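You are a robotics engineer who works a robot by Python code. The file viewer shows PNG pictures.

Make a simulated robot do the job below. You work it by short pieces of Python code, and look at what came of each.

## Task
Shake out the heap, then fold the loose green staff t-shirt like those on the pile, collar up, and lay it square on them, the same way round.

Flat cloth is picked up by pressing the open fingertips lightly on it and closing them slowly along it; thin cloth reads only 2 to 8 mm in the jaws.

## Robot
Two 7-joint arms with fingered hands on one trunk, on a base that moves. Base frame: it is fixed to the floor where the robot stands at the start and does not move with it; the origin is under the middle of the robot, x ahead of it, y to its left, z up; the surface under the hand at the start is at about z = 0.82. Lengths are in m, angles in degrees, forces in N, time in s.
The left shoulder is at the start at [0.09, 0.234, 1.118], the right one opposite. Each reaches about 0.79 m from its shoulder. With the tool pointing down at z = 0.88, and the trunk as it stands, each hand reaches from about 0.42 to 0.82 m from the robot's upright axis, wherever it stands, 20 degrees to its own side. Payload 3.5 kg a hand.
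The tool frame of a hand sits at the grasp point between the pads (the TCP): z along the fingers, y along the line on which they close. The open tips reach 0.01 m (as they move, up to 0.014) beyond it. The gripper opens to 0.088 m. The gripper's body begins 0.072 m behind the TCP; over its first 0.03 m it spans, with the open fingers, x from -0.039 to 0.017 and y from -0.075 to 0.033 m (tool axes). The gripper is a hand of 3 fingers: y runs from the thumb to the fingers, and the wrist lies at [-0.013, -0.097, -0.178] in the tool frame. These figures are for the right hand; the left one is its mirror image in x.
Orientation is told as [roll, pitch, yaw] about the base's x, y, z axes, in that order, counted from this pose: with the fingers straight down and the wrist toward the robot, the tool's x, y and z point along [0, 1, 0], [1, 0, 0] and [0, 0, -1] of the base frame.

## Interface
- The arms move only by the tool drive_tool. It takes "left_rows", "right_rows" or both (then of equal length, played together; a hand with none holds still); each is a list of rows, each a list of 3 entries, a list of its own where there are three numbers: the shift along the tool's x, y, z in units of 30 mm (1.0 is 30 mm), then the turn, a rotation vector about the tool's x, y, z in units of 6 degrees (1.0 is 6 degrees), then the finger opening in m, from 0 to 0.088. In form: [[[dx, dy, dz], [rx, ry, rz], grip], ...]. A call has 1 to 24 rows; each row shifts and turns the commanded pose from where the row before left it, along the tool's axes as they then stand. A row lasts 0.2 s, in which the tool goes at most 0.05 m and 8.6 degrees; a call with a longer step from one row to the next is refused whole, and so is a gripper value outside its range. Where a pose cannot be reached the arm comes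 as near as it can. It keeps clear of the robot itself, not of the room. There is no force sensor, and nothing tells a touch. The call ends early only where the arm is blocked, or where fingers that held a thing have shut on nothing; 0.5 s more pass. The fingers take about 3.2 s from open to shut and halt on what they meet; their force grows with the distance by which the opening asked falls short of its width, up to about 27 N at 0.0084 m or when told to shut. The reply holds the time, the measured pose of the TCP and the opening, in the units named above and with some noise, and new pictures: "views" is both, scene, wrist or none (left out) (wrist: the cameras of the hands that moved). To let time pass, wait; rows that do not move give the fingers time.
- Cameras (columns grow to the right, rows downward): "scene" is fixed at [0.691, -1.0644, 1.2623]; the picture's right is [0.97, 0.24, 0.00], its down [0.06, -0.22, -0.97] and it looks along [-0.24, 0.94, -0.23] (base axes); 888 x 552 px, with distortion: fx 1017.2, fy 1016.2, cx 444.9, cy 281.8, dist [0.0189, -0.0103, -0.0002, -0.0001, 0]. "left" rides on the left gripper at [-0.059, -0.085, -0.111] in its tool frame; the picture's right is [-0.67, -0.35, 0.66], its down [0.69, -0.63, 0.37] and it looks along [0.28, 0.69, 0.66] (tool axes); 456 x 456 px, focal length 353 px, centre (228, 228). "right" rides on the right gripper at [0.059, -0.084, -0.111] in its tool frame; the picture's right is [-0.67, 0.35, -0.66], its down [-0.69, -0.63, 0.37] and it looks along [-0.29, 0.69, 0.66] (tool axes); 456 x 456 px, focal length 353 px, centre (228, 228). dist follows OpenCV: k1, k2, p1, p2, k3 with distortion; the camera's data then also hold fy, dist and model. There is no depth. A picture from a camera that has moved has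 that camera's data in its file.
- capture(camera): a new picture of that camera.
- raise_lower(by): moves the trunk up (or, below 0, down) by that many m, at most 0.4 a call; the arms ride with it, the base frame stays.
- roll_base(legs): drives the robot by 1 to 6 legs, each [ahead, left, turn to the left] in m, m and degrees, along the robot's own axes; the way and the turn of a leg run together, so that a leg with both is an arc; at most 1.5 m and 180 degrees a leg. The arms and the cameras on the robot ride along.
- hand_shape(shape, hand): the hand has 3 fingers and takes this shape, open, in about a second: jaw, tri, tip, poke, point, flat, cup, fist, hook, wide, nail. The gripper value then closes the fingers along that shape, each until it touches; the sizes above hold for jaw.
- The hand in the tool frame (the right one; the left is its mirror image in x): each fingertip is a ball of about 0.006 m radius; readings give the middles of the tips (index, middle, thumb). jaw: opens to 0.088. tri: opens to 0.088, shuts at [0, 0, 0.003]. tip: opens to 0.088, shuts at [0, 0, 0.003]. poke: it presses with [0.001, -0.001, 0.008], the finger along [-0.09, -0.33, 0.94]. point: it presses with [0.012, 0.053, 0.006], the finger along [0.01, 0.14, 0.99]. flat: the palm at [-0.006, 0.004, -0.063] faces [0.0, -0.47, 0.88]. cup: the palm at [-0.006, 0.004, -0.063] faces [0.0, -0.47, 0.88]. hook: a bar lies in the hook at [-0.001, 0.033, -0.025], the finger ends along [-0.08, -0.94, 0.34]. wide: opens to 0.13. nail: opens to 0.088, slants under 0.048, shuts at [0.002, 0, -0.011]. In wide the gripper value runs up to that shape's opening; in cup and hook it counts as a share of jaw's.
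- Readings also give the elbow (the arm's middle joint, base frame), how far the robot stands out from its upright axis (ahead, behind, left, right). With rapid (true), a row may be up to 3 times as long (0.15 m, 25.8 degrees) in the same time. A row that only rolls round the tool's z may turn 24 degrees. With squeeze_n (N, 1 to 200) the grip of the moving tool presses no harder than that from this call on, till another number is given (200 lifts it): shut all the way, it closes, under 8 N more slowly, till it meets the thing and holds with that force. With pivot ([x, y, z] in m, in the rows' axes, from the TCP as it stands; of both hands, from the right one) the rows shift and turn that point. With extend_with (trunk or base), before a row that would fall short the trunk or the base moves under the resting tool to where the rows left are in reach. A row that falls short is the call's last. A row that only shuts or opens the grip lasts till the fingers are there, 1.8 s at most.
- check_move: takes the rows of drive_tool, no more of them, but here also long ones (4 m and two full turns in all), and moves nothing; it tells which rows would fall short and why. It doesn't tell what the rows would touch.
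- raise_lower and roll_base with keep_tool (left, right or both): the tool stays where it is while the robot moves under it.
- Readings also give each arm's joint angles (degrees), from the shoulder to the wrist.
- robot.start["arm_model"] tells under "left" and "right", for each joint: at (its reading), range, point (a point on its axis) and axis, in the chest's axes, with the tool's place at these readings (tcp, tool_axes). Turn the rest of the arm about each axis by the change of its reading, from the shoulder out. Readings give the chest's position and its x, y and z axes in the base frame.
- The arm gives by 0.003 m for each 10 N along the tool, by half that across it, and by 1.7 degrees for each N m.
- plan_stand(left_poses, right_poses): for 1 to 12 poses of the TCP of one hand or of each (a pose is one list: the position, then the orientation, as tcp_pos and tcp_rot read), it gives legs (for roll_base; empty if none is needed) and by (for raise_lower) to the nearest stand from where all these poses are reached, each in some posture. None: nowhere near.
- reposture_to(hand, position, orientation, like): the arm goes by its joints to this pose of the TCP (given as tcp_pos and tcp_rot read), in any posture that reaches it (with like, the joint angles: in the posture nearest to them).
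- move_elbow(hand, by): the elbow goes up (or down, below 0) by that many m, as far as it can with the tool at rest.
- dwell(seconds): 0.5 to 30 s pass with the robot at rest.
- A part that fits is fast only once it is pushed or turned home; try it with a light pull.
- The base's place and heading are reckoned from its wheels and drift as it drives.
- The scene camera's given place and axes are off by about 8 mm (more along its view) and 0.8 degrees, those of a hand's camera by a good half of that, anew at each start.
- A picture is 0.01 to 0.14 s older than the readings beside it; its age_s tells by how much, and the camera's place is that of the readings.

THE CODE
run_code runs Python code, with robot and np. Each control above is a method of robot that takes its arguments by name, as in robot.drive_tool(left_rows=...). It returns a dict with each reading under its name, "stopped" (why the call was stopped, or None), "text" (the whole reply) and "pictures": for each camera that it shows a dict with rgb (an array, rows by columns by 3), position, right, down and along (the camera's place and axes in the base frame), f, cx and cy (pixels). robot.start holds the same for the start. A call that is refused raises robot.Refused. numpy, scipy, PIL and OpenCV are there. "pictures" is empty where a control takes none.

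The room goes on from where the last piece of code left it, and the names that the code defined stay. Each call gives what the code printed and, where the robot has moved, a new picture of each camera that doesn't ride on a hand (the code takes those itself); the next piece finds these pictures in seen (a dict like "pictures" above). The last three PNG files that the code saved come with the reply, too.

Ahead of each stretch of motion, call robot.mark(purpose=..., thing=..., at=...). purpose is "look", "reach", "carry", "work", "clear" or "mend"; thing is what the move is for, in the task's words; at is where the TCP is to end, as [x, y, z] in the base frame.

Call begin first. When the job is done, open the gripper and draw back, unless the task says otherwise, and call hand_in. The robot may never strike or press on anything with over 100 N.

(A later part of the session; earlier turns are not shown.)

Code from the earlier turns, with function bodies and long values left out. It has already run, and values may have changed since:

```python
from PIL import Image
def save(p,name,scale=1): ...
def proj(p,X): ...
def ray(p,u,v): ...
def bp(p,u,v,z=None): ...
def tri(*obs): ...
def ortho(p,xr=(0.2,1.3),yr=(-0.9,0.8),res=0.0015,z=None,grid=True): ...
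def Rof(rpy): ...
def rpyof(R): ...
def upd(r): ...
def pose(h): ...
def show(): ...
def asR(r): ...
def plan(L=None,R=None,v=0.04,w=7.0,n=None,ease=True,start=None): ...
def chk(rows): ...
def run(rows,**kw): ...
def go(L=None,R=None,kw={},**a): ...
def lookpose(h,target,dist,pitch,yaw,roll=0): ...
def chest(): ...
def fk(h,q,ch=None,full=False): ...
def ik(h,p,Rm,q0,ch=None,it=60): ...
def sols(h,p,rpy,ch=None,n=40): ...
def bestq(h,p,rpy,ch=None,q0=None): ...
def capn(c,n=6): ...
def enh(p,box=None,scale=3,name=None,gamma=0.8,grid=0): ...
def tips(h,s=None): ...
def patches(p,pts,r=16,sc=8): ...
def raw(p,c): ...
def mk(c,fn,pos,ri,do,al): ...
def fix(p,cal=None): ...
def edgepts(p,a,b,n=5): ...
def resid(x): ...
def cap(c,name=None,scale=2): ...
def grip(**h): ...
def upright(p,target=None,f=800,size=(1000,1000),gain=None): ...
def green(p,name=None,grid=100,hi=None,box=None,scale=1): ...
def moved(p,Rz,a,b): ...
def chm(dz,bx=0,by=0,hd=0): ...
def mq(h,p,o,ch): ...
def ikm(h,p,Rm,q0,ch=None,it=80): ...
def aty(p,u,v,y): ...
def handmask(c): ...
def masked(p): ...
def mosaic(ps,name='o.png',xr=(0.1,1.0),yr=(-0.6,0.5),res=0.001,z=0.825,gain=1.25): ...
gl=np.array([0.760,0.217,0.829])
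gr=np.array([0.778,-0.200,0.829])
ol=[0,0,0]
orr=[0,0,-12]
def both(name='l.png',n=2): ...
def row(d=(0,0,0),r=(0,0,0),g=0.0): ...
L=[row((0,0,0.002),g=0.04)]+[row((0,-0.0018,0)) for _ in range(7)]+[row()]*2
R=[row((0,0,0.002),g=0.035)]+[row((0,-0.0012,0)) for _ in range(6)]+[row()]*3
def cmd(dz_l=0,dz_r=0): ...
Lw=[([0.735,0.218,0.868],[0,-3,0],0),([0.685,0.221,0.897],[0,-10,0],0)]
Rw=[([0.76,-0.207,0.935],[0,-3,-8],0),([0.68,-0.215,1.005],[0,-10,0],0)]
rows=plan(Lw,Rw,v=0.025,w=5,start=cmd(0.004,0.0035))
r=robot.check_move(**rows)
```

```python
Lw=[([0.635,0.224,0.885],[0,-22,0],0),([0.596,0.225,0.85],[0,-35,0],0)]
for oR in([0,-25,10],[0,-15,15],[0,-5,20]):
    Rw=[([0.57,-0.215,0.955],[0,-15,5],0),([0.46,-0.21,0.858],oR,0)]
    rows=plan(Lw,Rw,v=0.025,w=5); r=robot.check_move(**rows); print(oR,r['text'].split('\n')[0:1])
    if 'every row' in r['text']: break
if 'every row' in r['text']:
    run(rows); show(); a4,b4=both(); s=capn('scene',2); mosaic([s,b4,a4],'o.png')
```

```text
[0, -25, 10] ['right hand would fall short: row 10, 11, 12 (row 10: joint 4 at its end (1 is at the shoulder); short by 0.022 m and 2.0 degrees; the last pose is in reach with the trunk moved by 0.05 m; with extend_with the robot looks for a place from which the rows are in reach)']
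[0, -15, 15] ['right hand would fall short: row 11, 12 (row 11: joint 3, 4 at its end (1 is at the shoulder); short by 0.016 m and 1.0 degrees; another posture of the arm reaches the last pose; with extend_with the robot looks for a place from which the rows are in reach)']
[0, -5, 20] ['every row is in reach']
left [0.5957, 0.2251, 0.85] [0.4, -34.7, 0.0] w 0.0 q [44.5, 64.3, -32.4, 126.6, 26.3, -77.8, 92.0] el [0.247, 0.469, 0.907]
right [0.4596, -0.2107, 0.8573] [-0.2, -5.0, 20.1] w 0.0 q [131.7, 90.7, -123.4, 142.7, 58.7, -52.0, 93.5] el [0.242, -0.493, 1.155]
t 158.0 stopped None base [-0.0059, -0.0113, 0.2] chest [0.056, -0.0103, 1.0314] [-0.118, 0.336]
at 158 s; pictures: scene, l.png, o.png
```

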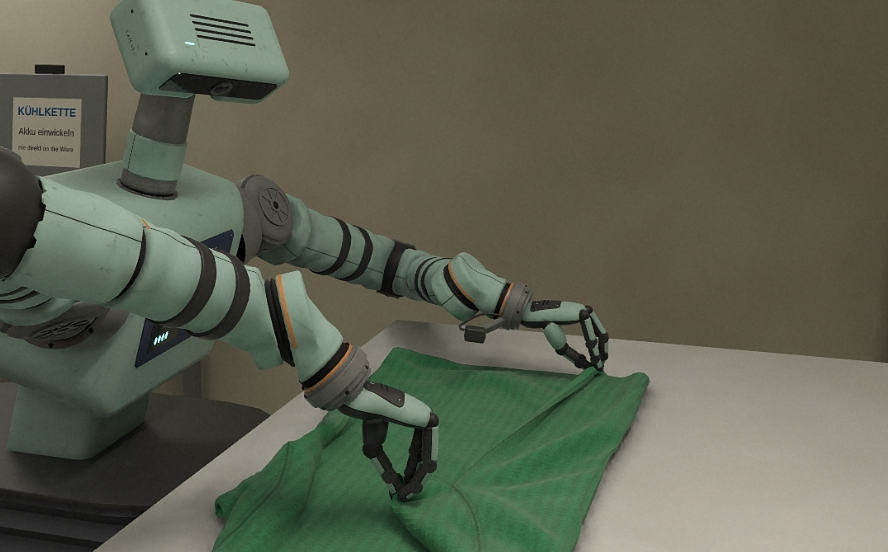

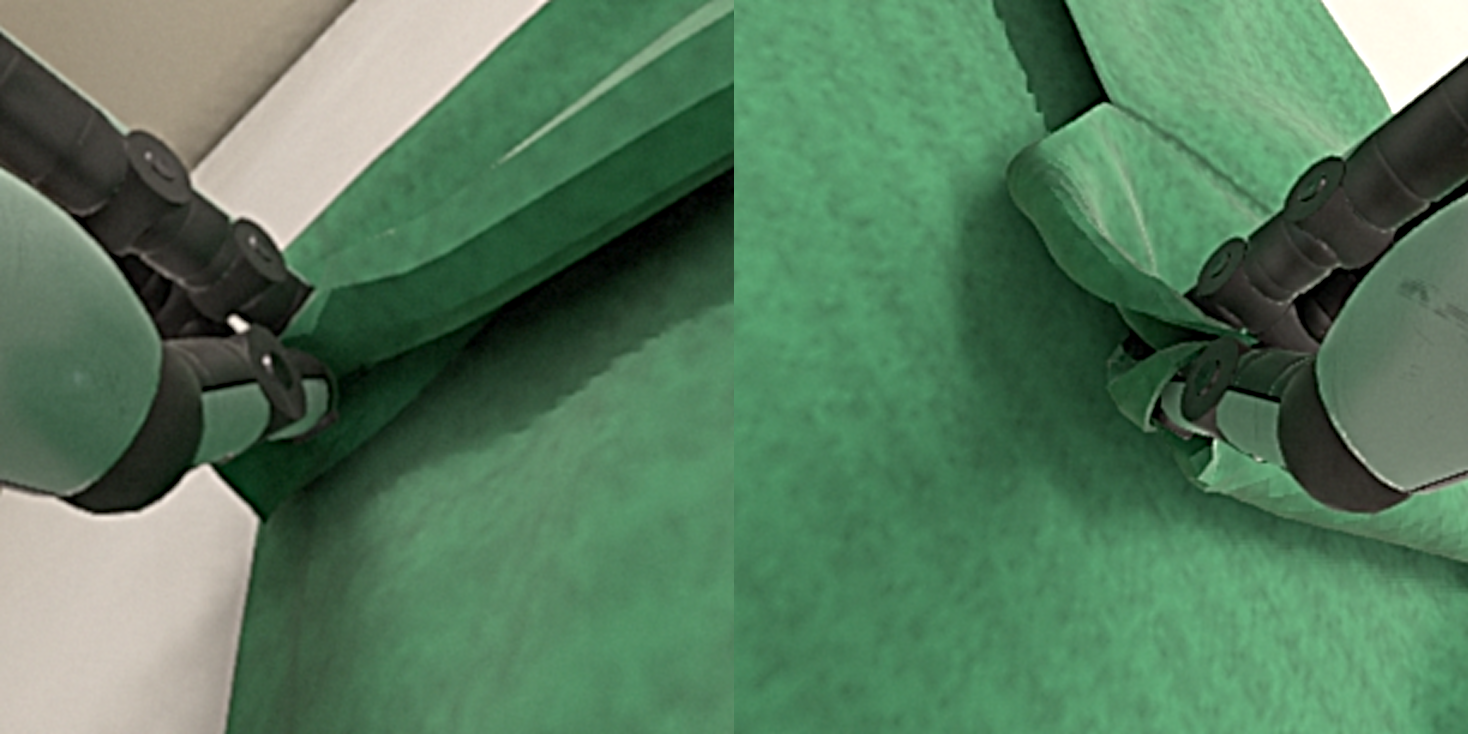

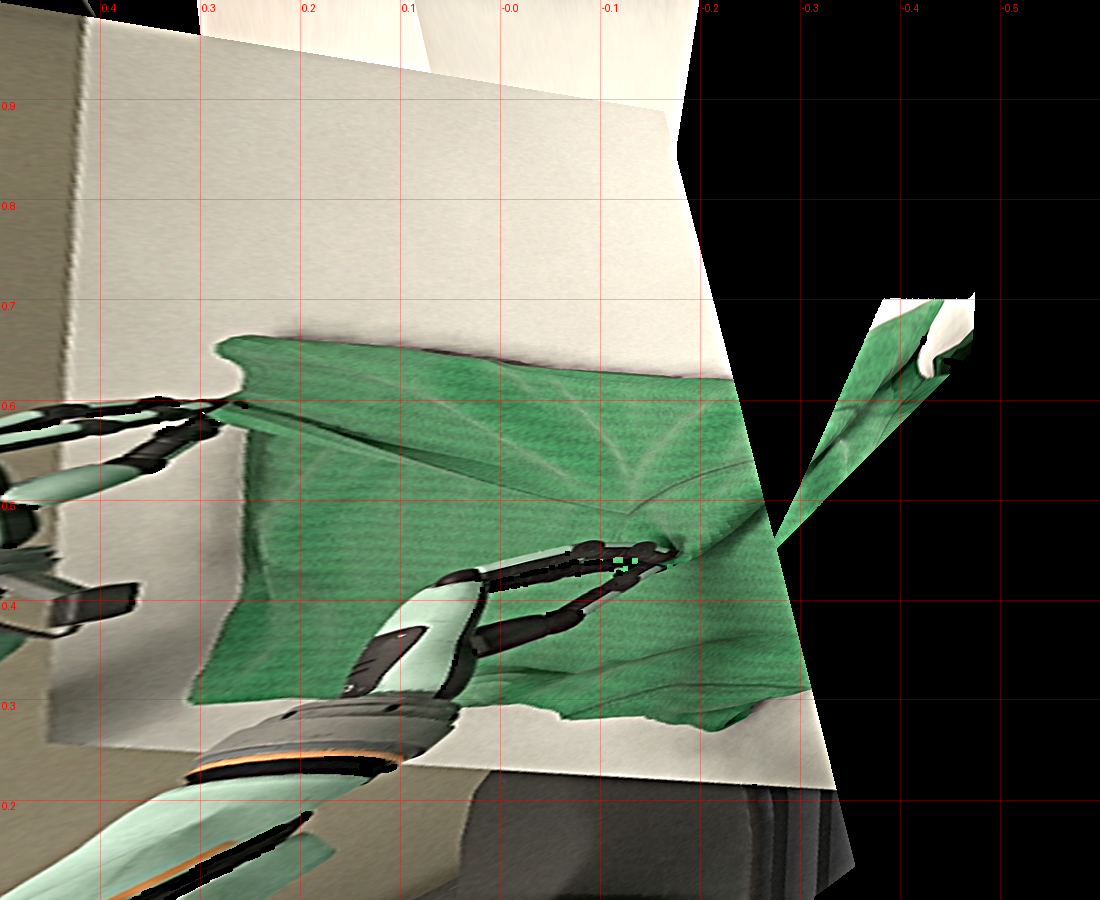

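```python
robot.mark(purpose="clear",thing="hem corner of the loose green t-shirt",at=[0.54,0.0,1.15])
Lw=[([0.582,0.225,0.885],[0,-30,0],0.03),([0.56,0.15,1.02],[0,-8,-30],0.045),([0.54,0.0,1.15],[0,12,-58],0.045)]
rows=plan(Lw,None,v=0.04,w=7); r=robot.check_move(**rows); print(r['text'].split('\n')[0:1])
if 'every row' in r['text']:
    grip(left=0.028); run(rows); show(); a5=capn('left',4); s=capn('scene',3); mosaic([a5,s],'o.png',z=0.83); green(a5,'l.png',grid=40,scale=2.2)
```

```text
['every row is in reach']
left [0.5396, 0.0009, 1.1505] [0.0, 11.6, -57.9] w 0.0441 q [126.6, 38.8, -50.9, 65.3, 142.6, -124.4, 48.0] el [0.385, 0.2511, 1.177]
right [0.4603, -0.2117, 0.8568] [-0.1, -5.0, 20.1] w 0.0 q [131.7, 90.8, -123.4, 142.7, 58.7, -52.0, 93.5] el [0.242, -0.493, 1.155]
t 163.1 stopped None base [-0.0059, -0.0113, 0.2] chest [0.0567, -0.0112, 1.0313] [-0.118, 0.336]
at 163 s; pictures: scene, o.png, l.png
```

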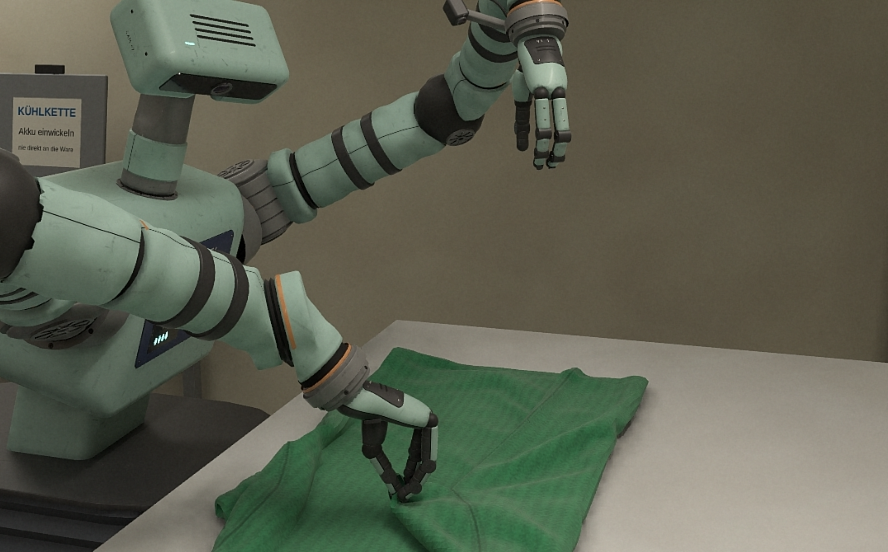

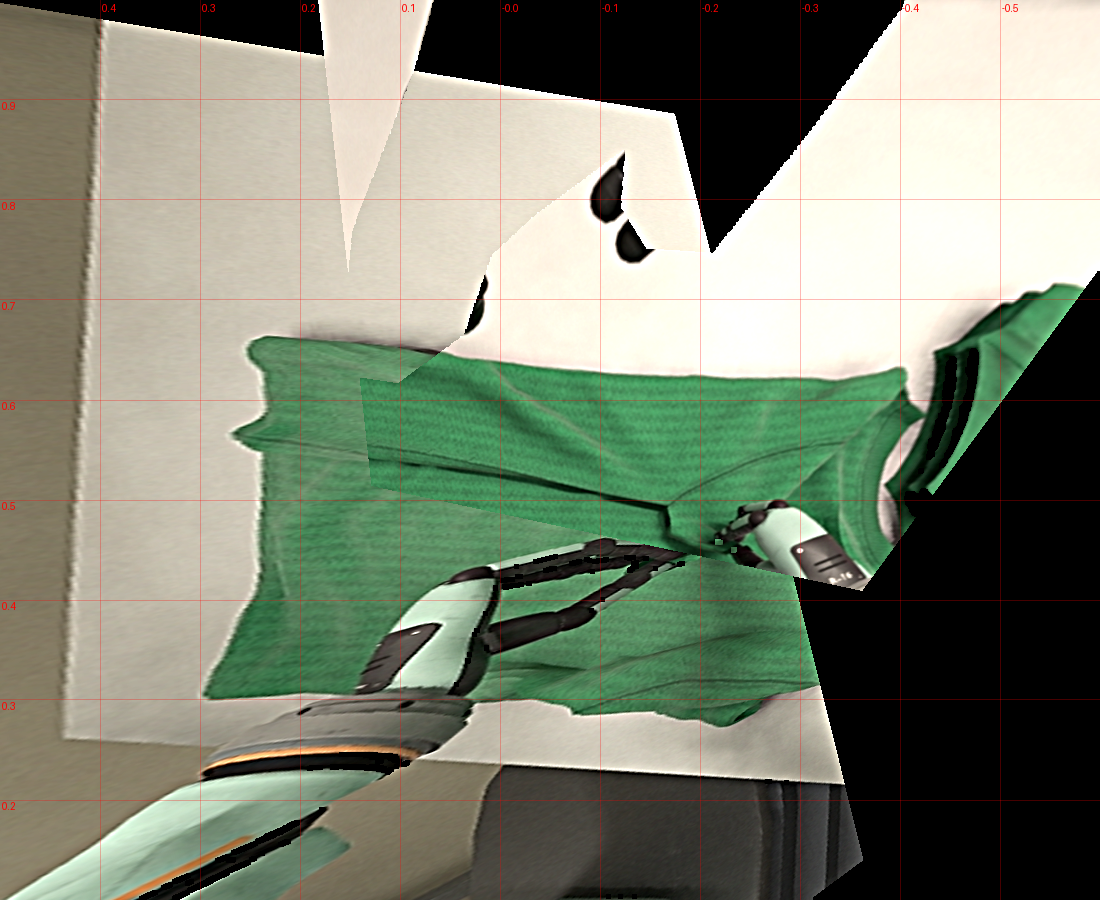

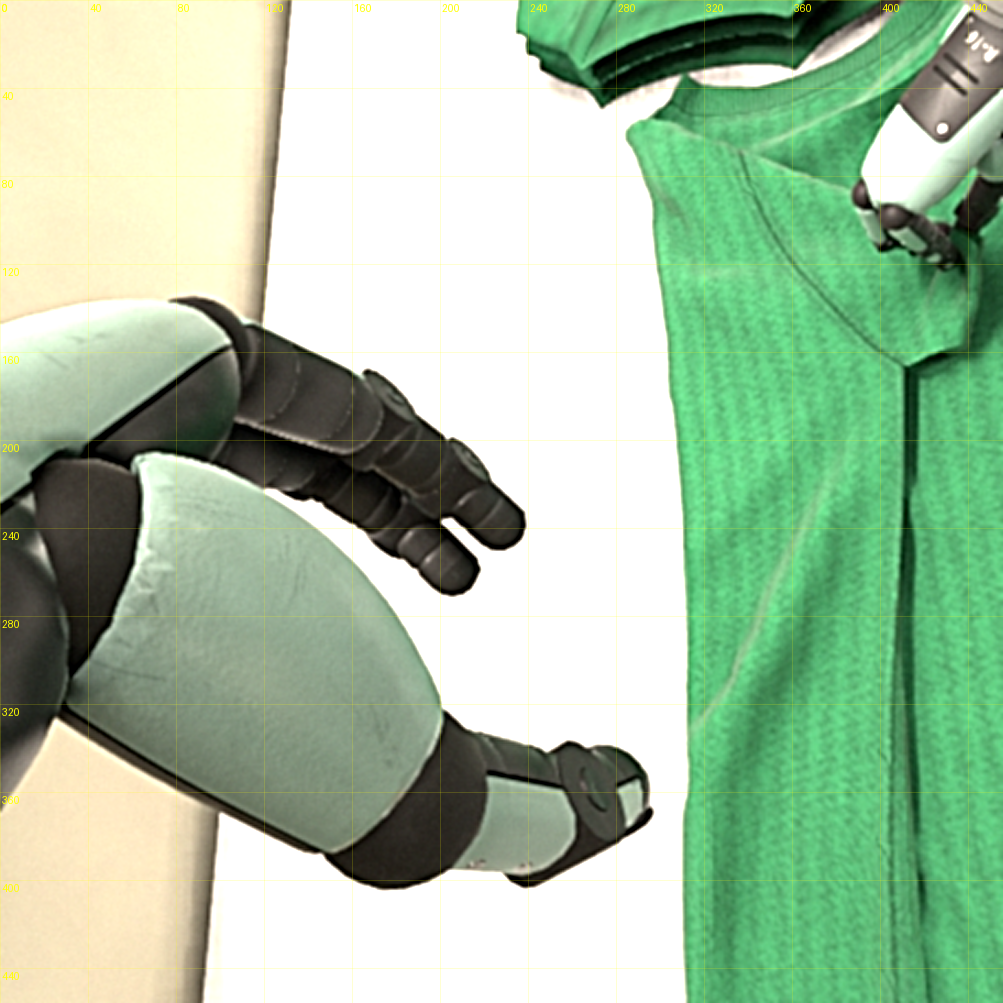

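```python
robot.mark(purpose="work",thing="far sleeve of the loose green t-shirt (lay it flat)",at=[0.415,-0.26,0.85])
r=upd(robot.roll_base(legs=[[-0.13,0.02,0]],keep_tool='right')); show()
r=upd(robot.raise_lower(by=0.06,keep_tool='right')); show()
rows=plan(None,[([0.44,-0.24,0.868],[0,-20,10],0),([0.412,-0.262,0.85],[0,-32,5],0)],v=0.02,w=5); r=robot.check_move(**rows); print(r['text'].split('\n')[0:1])
if 'every row' in r['text']:
    run(rows); show(); a5=capn('left',4); s=capn('scene',3); mosaic([a5,s],'o.png',z=0.83); green(a5,'l.png',grid=40,scale=2.2)
```

```text
left [0.4108, 0.0203, 1.1501] [0.0, 11.7, -58.0] w 0.0441 q [126.8, 38.9, -50.9, 65.3, 142.7, -124.5, 48.1] el [0.256, 0.271, 1.177]
right [0.4616, -0.2124, 0.8564] [-0.1, -5.0, 20.1] w 0.0 q [131.7, 76.9, -127.0, 112.7, 72.1, -31.7, 69.8] el [0.168, -0.429, 1.168]
t 166.5 stopped None base [-0.1339, 0.0116, -0.1] chest [-0.0717, 0.0085, 1.0306] [-0.118, 0.336]
left [0.412, 0.0203, 1.209] [-0.1, 11.8, -58.0] w 0.0441 q [122.1, 35.9, -55.5, 58.0, 141.1, -119.1, 38.7] el [0.228, 0.261, 1.251]
right [0.4621, -0.2121, 0.8555] [-0.1, -4.9, 20.0] w 0.0 q [111.2, 67.8, -121.4, 103.1, 56.9, -26.2, 78.7] el [0.179, -0.412, 1.196]
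t 168.1 stopped None base [-0.1338, 0.0115, -0.1] chest [-0.0998, 0.0085, 1.0998] [-0.178, 0.276]
['every row is in reach']
left [0.4107, 0.0201, 1.21] [0.0, 11.8, -58.0] w 0.0441 q [122.1, 35.9, -55.4, 57.9, 141.1, -119.1, 38.7] el [0.227, 0.261, 1.251]
right [0.4116, -0.2622, 0.8507] [0.2, -32.0, 4.9] w 0.0 q [75.1, 83.0, -95.2, 125.1, 1.4, -62.2, 132.2] el [0.104, -0.49, 1.113]
t 170.7 stopped None base [-0.1338, 0.0115, -0.1] chest [-0.1011, 0.0083, 1.0999] [-0.178, 0.276]
at 171 s; pictures: scene, o.png, l.png
```

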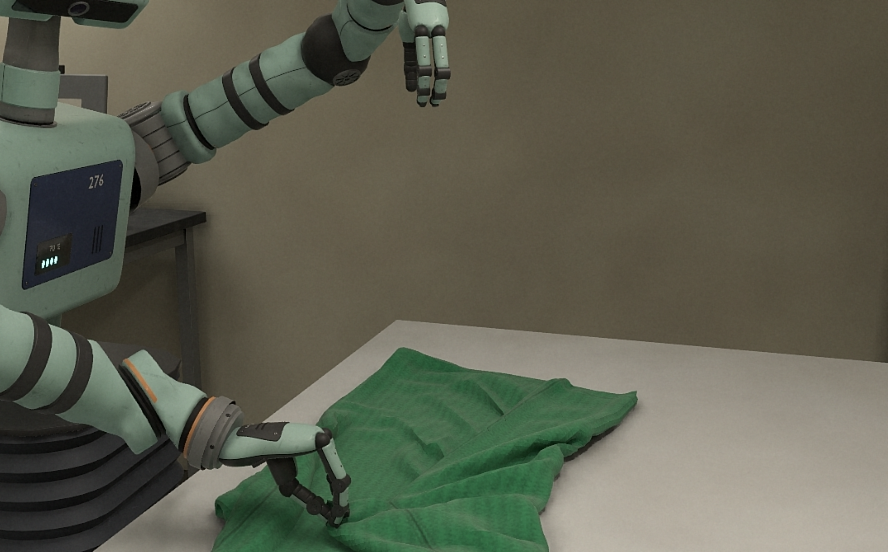

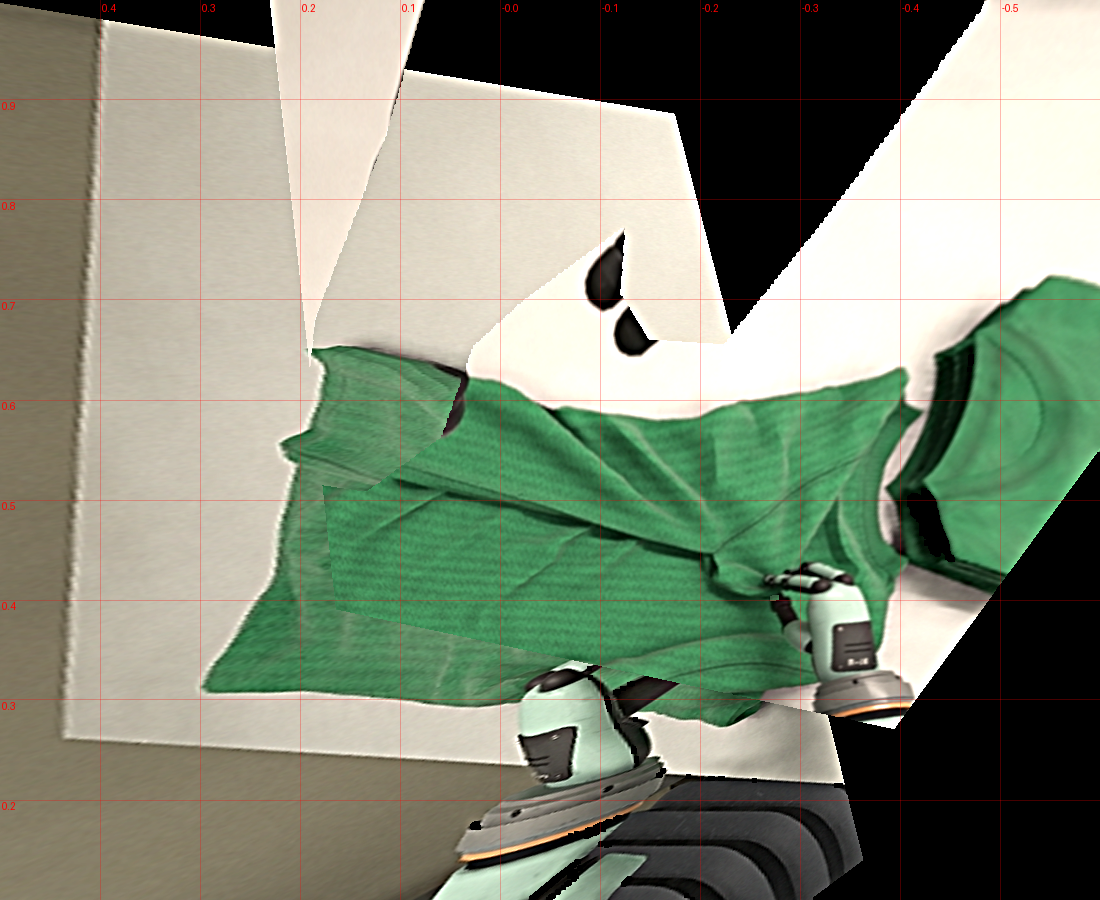

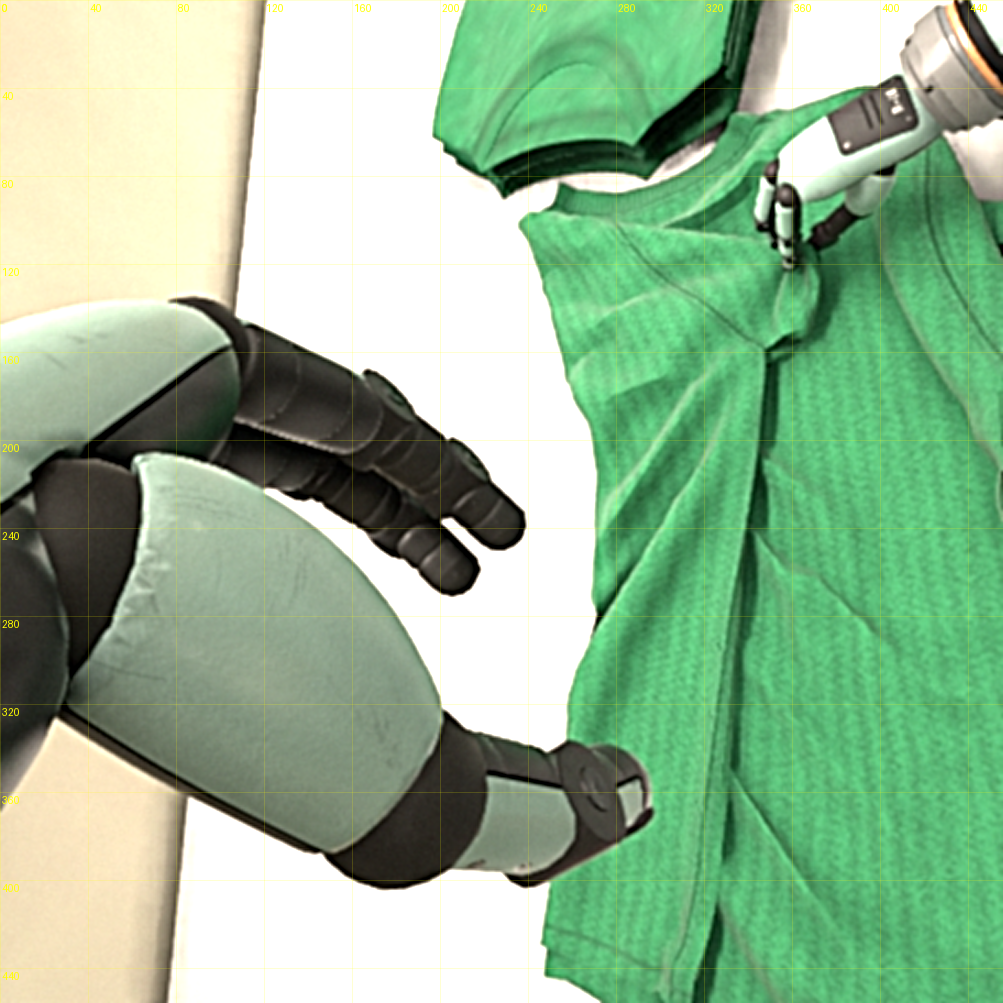

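```python
robot.mark(purpose="mend",thing="far side of the loose green t-shirt (straighten the fold)",at=[0.56,0.19,0.84])
rows=plan([([0.53,0.185,0.93],[0,0,-5],0.035)],[([0.46,-0.225,0.90],[0,-25,5],0)],v=0.04,w=7); r=robot.check_move(**rows); print(r['text'].split('\n')[0:1])
if 'every row' in r['text']:
    run(rows); show(); a5=capn('left',4); s=capn('scene',5); green(a5,'l.png',grid=20,scale=4,box=(220,200,456,456)); green(s,'s.png',grid=20,box=(440,350,680,480),scale=5)
```

```text
['every row is in reach']
left [0.5307, 0.1848, 0.9305] [0.0, -0.1, -5.1] w 0.0355 q [85.6, 54.0, -62.5, 84.4, 83.0, -79.4, 70.0] el [0.218, 0.399, 1.093]
right [0.4598, -0.2239, 0.9006] [-0.5, -25.2, 5.4] w 0.0 q [92.6, 77.7, -97.1, 119.2, 28.4, -57.9, 116.0] el [0.143, -0.461, 1.147]
t 173.9 stopped None base [-0.1338, 0.0115, -0.1] chest [-0.0999, 0.0092, 1.0977] [-0.178, 0.276]
at 174 s; pictures: scene, l.png, s.png
```

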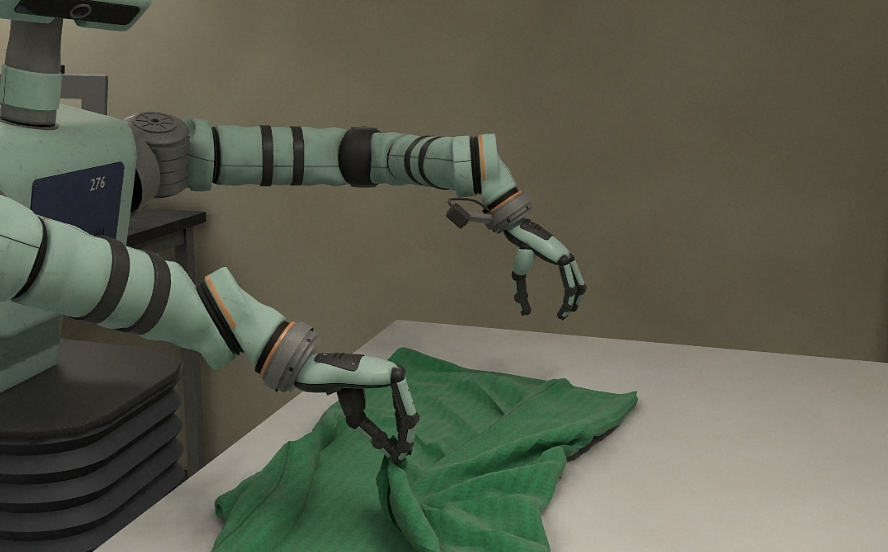

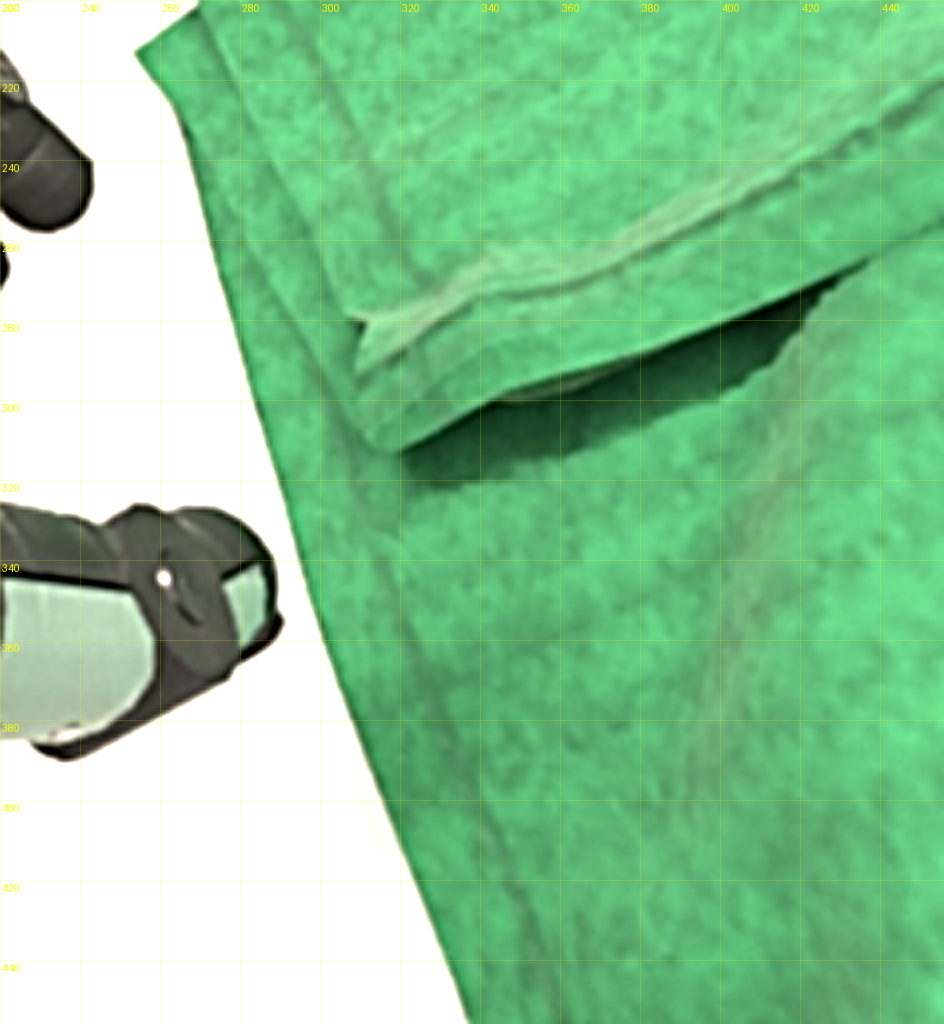

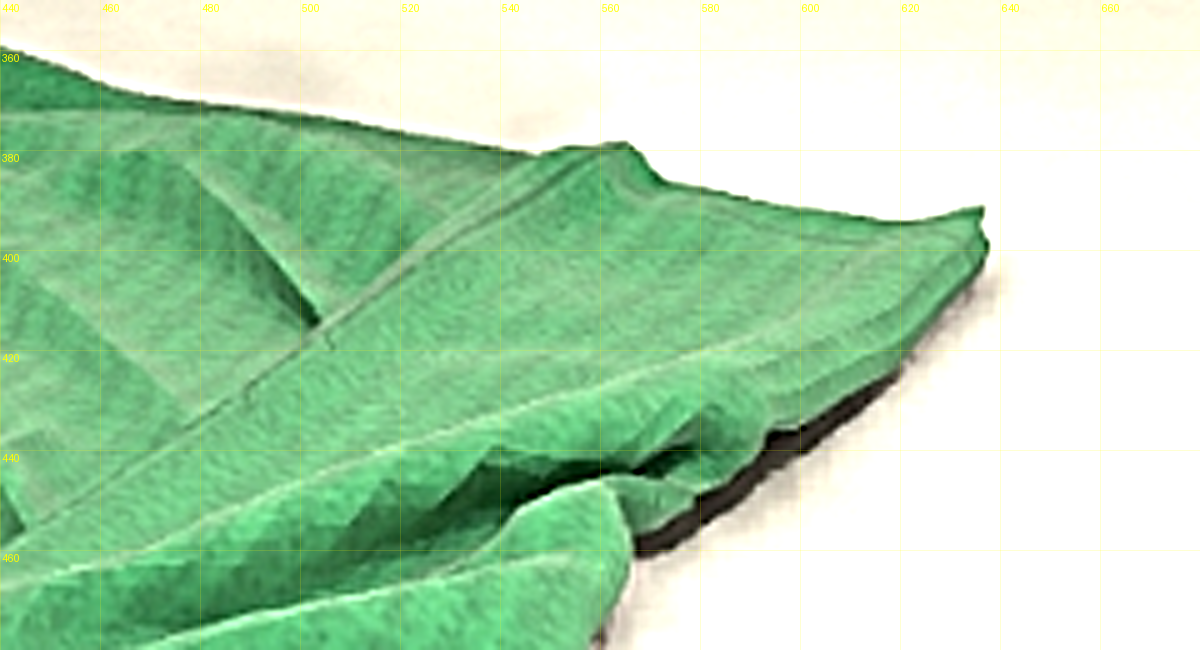

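```python
print(tri((a5,309,280),(s,565,378.5)),tri((a5,316,313),(s,549,380.5)))
for uv in[(345,299),(380,289),(345,273),(345,262)]: print(bp(a5,*uv,0.834),bp(a5,*uv,0.842))
print(bp(a5,295,320,0.826))
```

```text
(array([0.564, 0.179, 0.844]), [0.0023154892504547307, 0.002315489250454825]) (array([0.545, 0.188, 0.838]), [0.0056319040328929, 0.00563190403289275])
[0.547 0.173 0.834] [0.543 0.172 0.842]
[0.537 0.155 0.834] [0.534 0.154 0.842]
[0.559 0.162 0.834] [0.554 0.161 0.842]
[0.564 0.158 0.834] [0.559 0.157 0.842]
[0.565 0.208 0.826]
at 174 s; pictures: none, as the robot has not moved
```

```python
g=np.array([0.555,0.165,0.8385])
go([(g+[0,0,0.025],[0,0,-12],0.035),(g,[0,0,-12],0.035)],None,v=0.025); grip(left=0.0); show()
Lw=[([0.60,0.19,0.89],[0,-5,-8],0)]; Rw=[([0.54,-0.21,0.965],[0,-20,5],0)]
go(Lw,Rw,v=0.025); show(); both()
```

```text
left [0.555, 0.1648, 0.8382] [-0.2, 0.2, -11.8] w 0.0 q [78.8, 44.4, -63.1, 71.3, 75.0, -65.2, 54.9] el [0.227, 0.367, 1.041]
right [0.4597, -0.224, 0.9006] [-0.5, -25.2, 5.3] w 0.0 q [92.6, 77.7, -97.1, 119.2, 28.4, -57.9, 116.0] el [0.143, -0.461, 1.147]
t 178.4 stopped None base [-0.1338, 0.0115, -0.1] chest [-0.0999, 0.0091, 1.0977] [-0.178, 0.276]
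left [0.5998, 0.1894, 0.89] [0.3, -5.1, -8.3] w 0.0 q [82.9, 43.8, -60.5, 63.1, 74.7, -63.3, 50.8] el [0.235, 0.358, 1.062]
right [0.5403, -0.2099, 0.9652] [0.5, -19.8, 4.9] w 0.0 q [107.7, 68.8, -101.4, 98.1, 55.7, -45.6, 92.4] el [0.178, -0.415, 1.191]
t 180.3 stopped None base [-0.1338, 0.0115, -0.1] chest [-0.0998, 0.0092, 1.0989] [-0.178, 0.276]
at 181 s; pictures: scene, l.png
```

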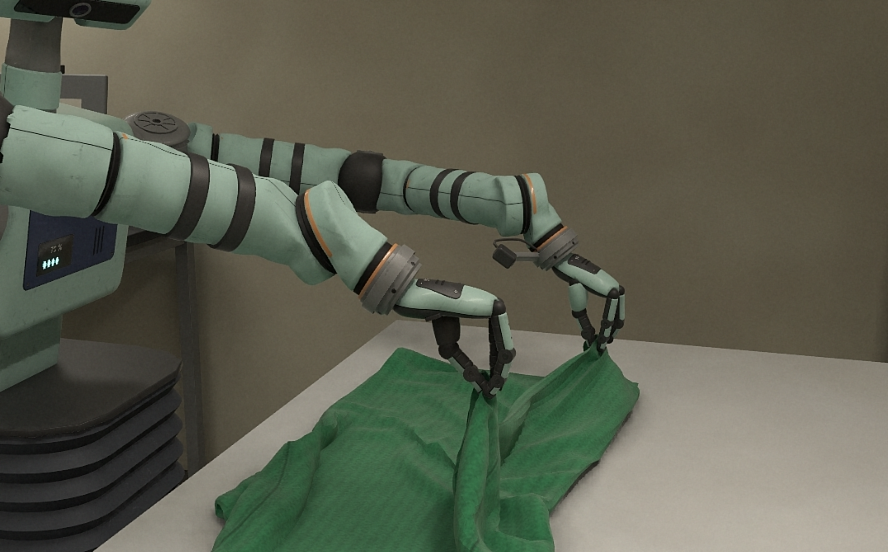

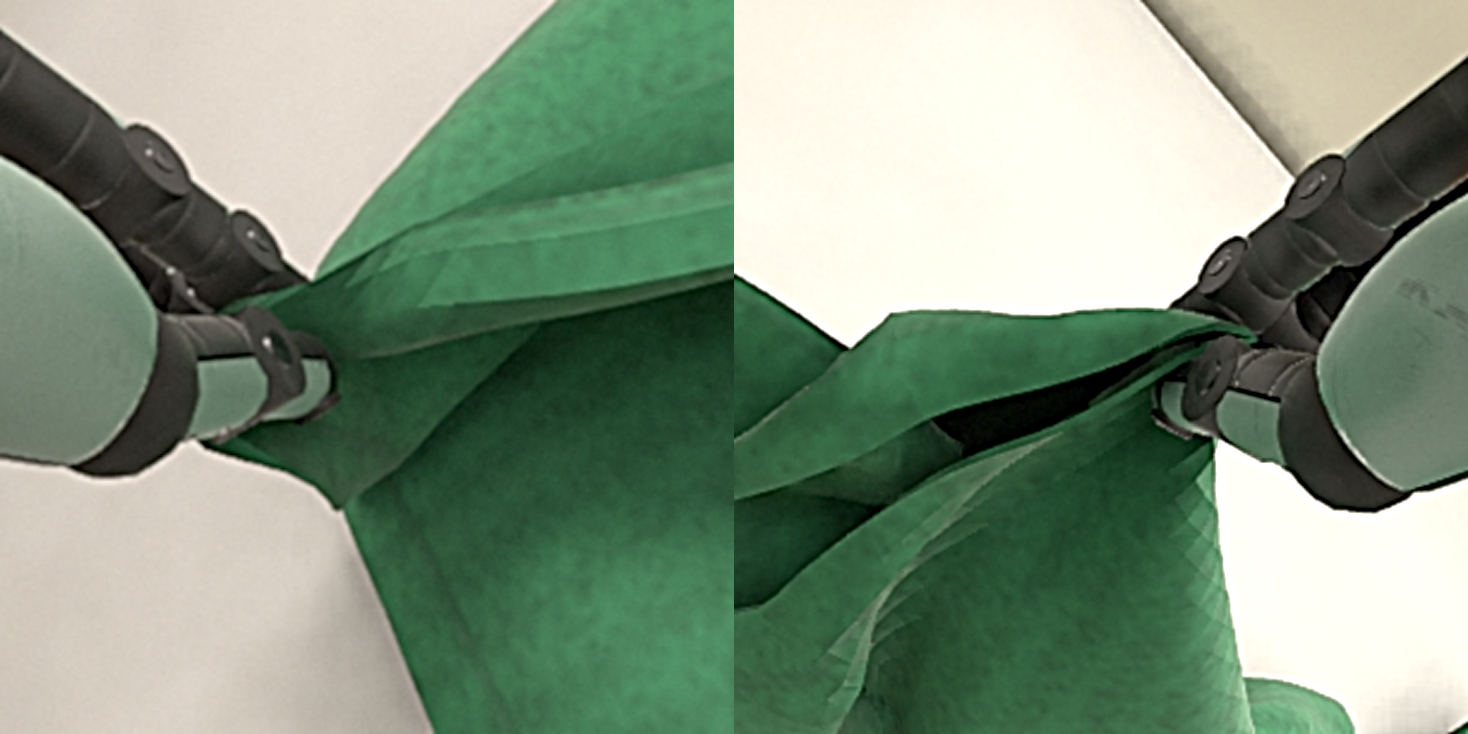

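```python
Lw=[([0.66,0.225,0.92],[0,-15,-3],0),([0.715,0.235,0.905],[0,-25,0],0)]; Rw=[([0.63,-0.20,0.985],[0,-25,3],0),([0.71,-0.195,0.965],[0,-32,0],0)]
rows=plan(Lw,Rw,v=0.025,w=5); r=robot.check_move(**rows); print(r['text'].split('\n')[0:1])
if 'every row' in r['text']:
    run(rows); show(); both(); s=capn('scene',3); mosaic([s],'o.png',z=0.825)
```

```text
['left hand would fall short: row 9 (row 9: the arm is stretched; short by 0.008 m and 1.0 degrees; the last pose is in reach with the trunk moved by -0.1 m; with extend_with the robot looks for a place from which the rows are in reach)']
at 181 s; pictures: scene
```

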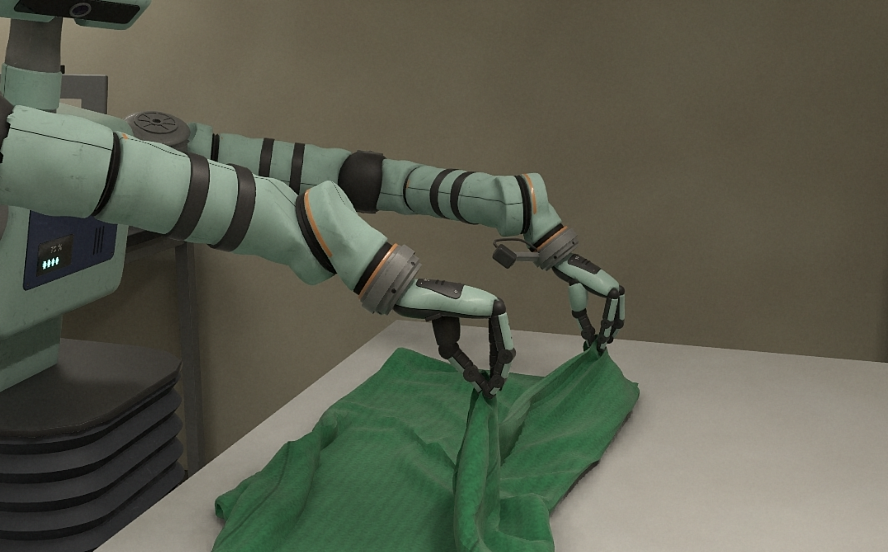

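```python
Lw=[([0.66,0.225,0.92],[0,-20,-3],0),([0.712,0.235,0.905],[0,-35,0],0)]
rows=plan(Lw,Rw,v=0.025,w=5); r=robot.check_move(**rows); print(r['text'].split('\n')[0:1])
if 'every row' in r['text']:
    run(rows); show(); both(); s=capn('scene',3); mosaic([s],'o.png',z=0.825)
```

```text
['every row is in reach']
left [0.7131, 0.2367, 0.905] [-0.1, -35.2, 0.6] w 0.0 q [82.2, 31.9, -57.5, 33.9, 26.1, -23.6, 63.0] el [0.247, 0.302, 1.036]
right [0.7128, -0.1956, 0.9656] [-0.3, -32.2, 0.1] w 0.0 q [100.8, 35.8, -100.1, 37.6, 56.0, -23.5, 75.1] el [0.256, -0.276, 1.119]
t 183.2 stopped None base [-0.1338, 0.0115, -0.1] chest [-0.099, 0.0096, 1.0982] [-0.178, 0.276]
at 184 s; pictures: scene, l.png, o.png
```

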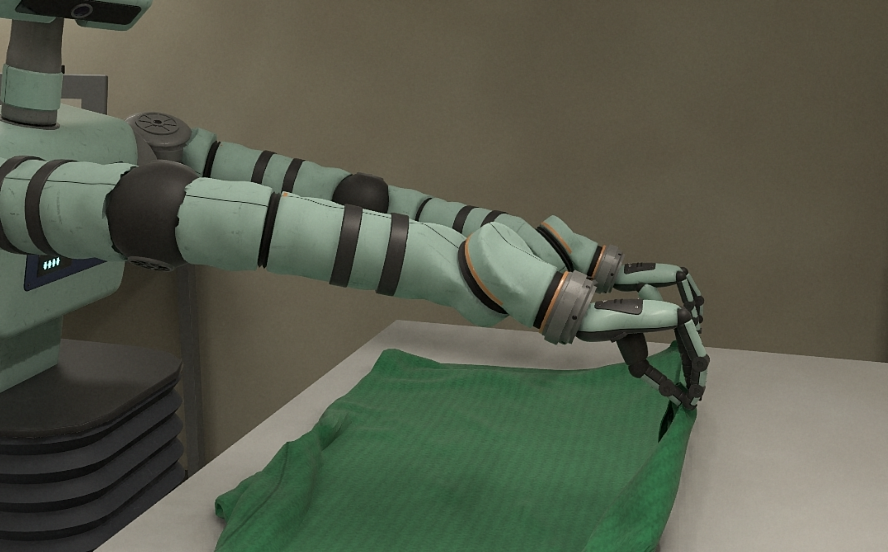

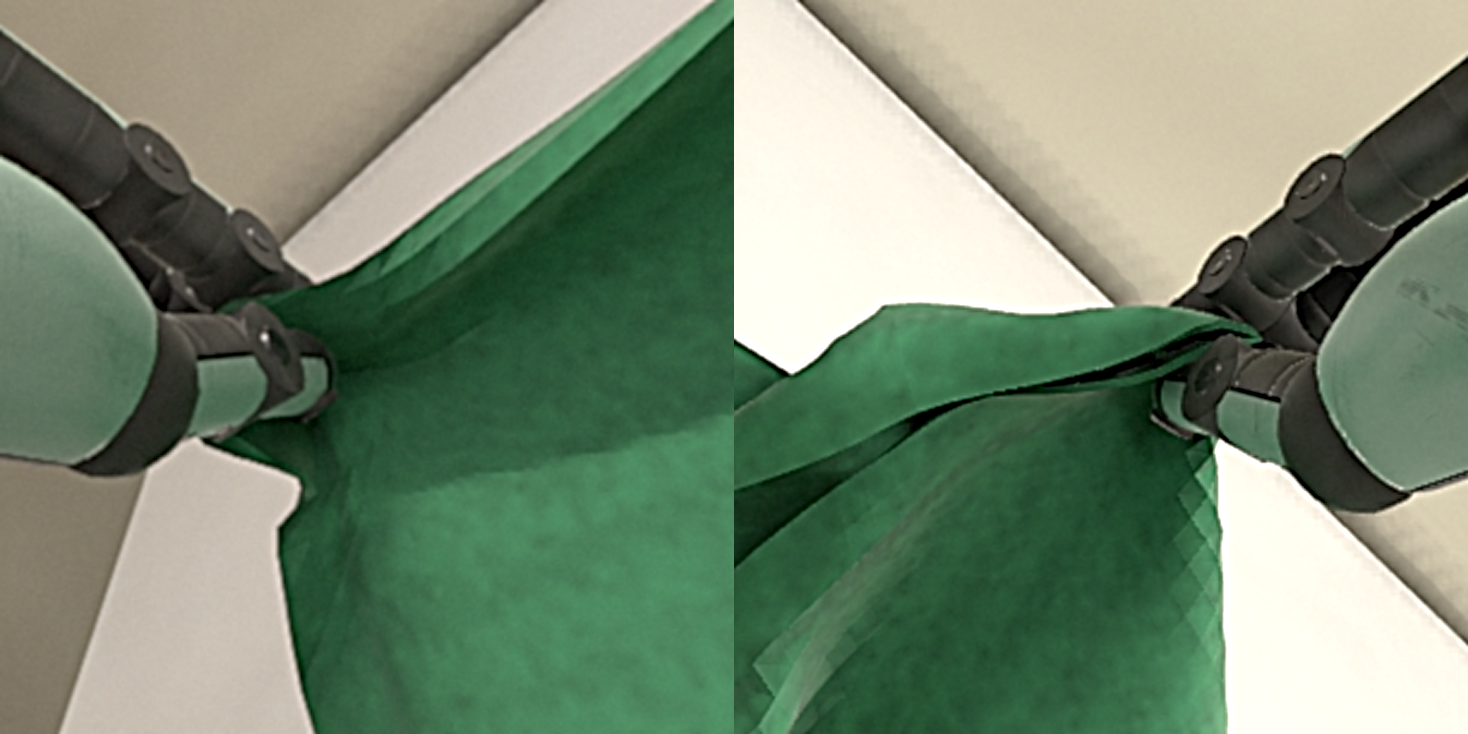

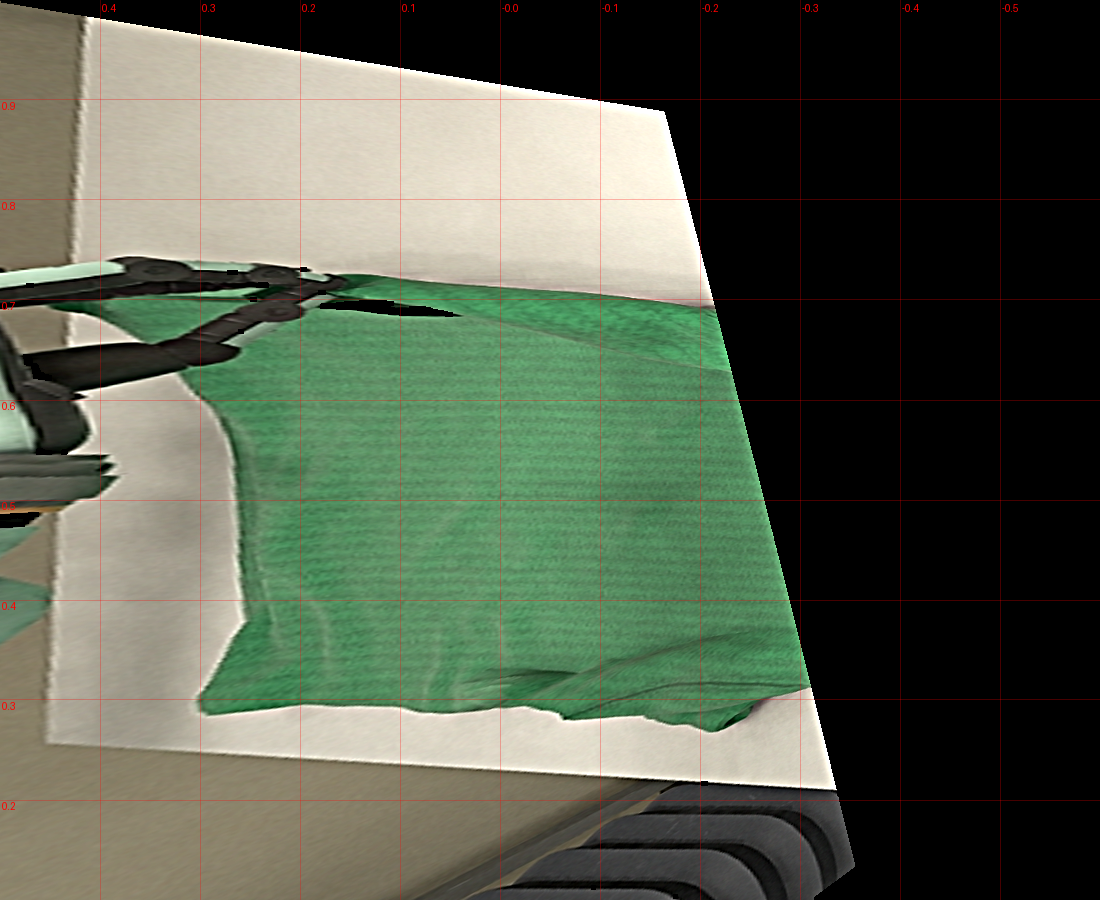

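```python
Lw=[([0.655,0.237,0.912],[0,-30,0],0),([0.605,0.238,0.888],[0,-33,0],0),([0.575,0.238,0.85],[0,-35,0],0)]
Rw=[([0.64,-0.198,0.97],[0,-28,0],0),([0.555,-0.202,0.93],[0,-30,3],0),([0.507,-0.204,0.86],[0,-32,5],0)]
rows=plan(Lw,Rw,v=0.025,w=5); r=robot.check_move(**rows); print(r['text'].split('\n')[0:1])
if 'every row' in r['text']:
    robot.mark(purpose="work",thing="far side of the loose green t-shirt (fold it in)",at=[0.507,-0.204,0.86])
    run(rows); show(); a4,b4=both(); s=capn('scene',3); mosaic([s,b4,a4],'o.png',z=0.83)
```

```text
['every row is in reach']
left [0.573, 0.2376, 0.8509] [-0.6, -34.7, -0.2] w 0.0 q [55.5, 50.2, -47.9, 88.5, 12.7, -51.3, 87.2] el [0.16, 0.426, 0.967]
right [0.5045, -0.2044, 0.8601] [0.4, -31.8, 4.5] w 0.0 q [83.4, 67.1, -93.1, 107.3, 13.8, -58.7, 124.4] el [0.174, -0.436, 1.097]
t 187.1 stopped None base [-0.1338, 0.0115, -0.1] chest [-0.0999, 0.0095, 1.0975] [-0.178, 0.276]
at 187 s; pictures: scene, l.png, o.png
```

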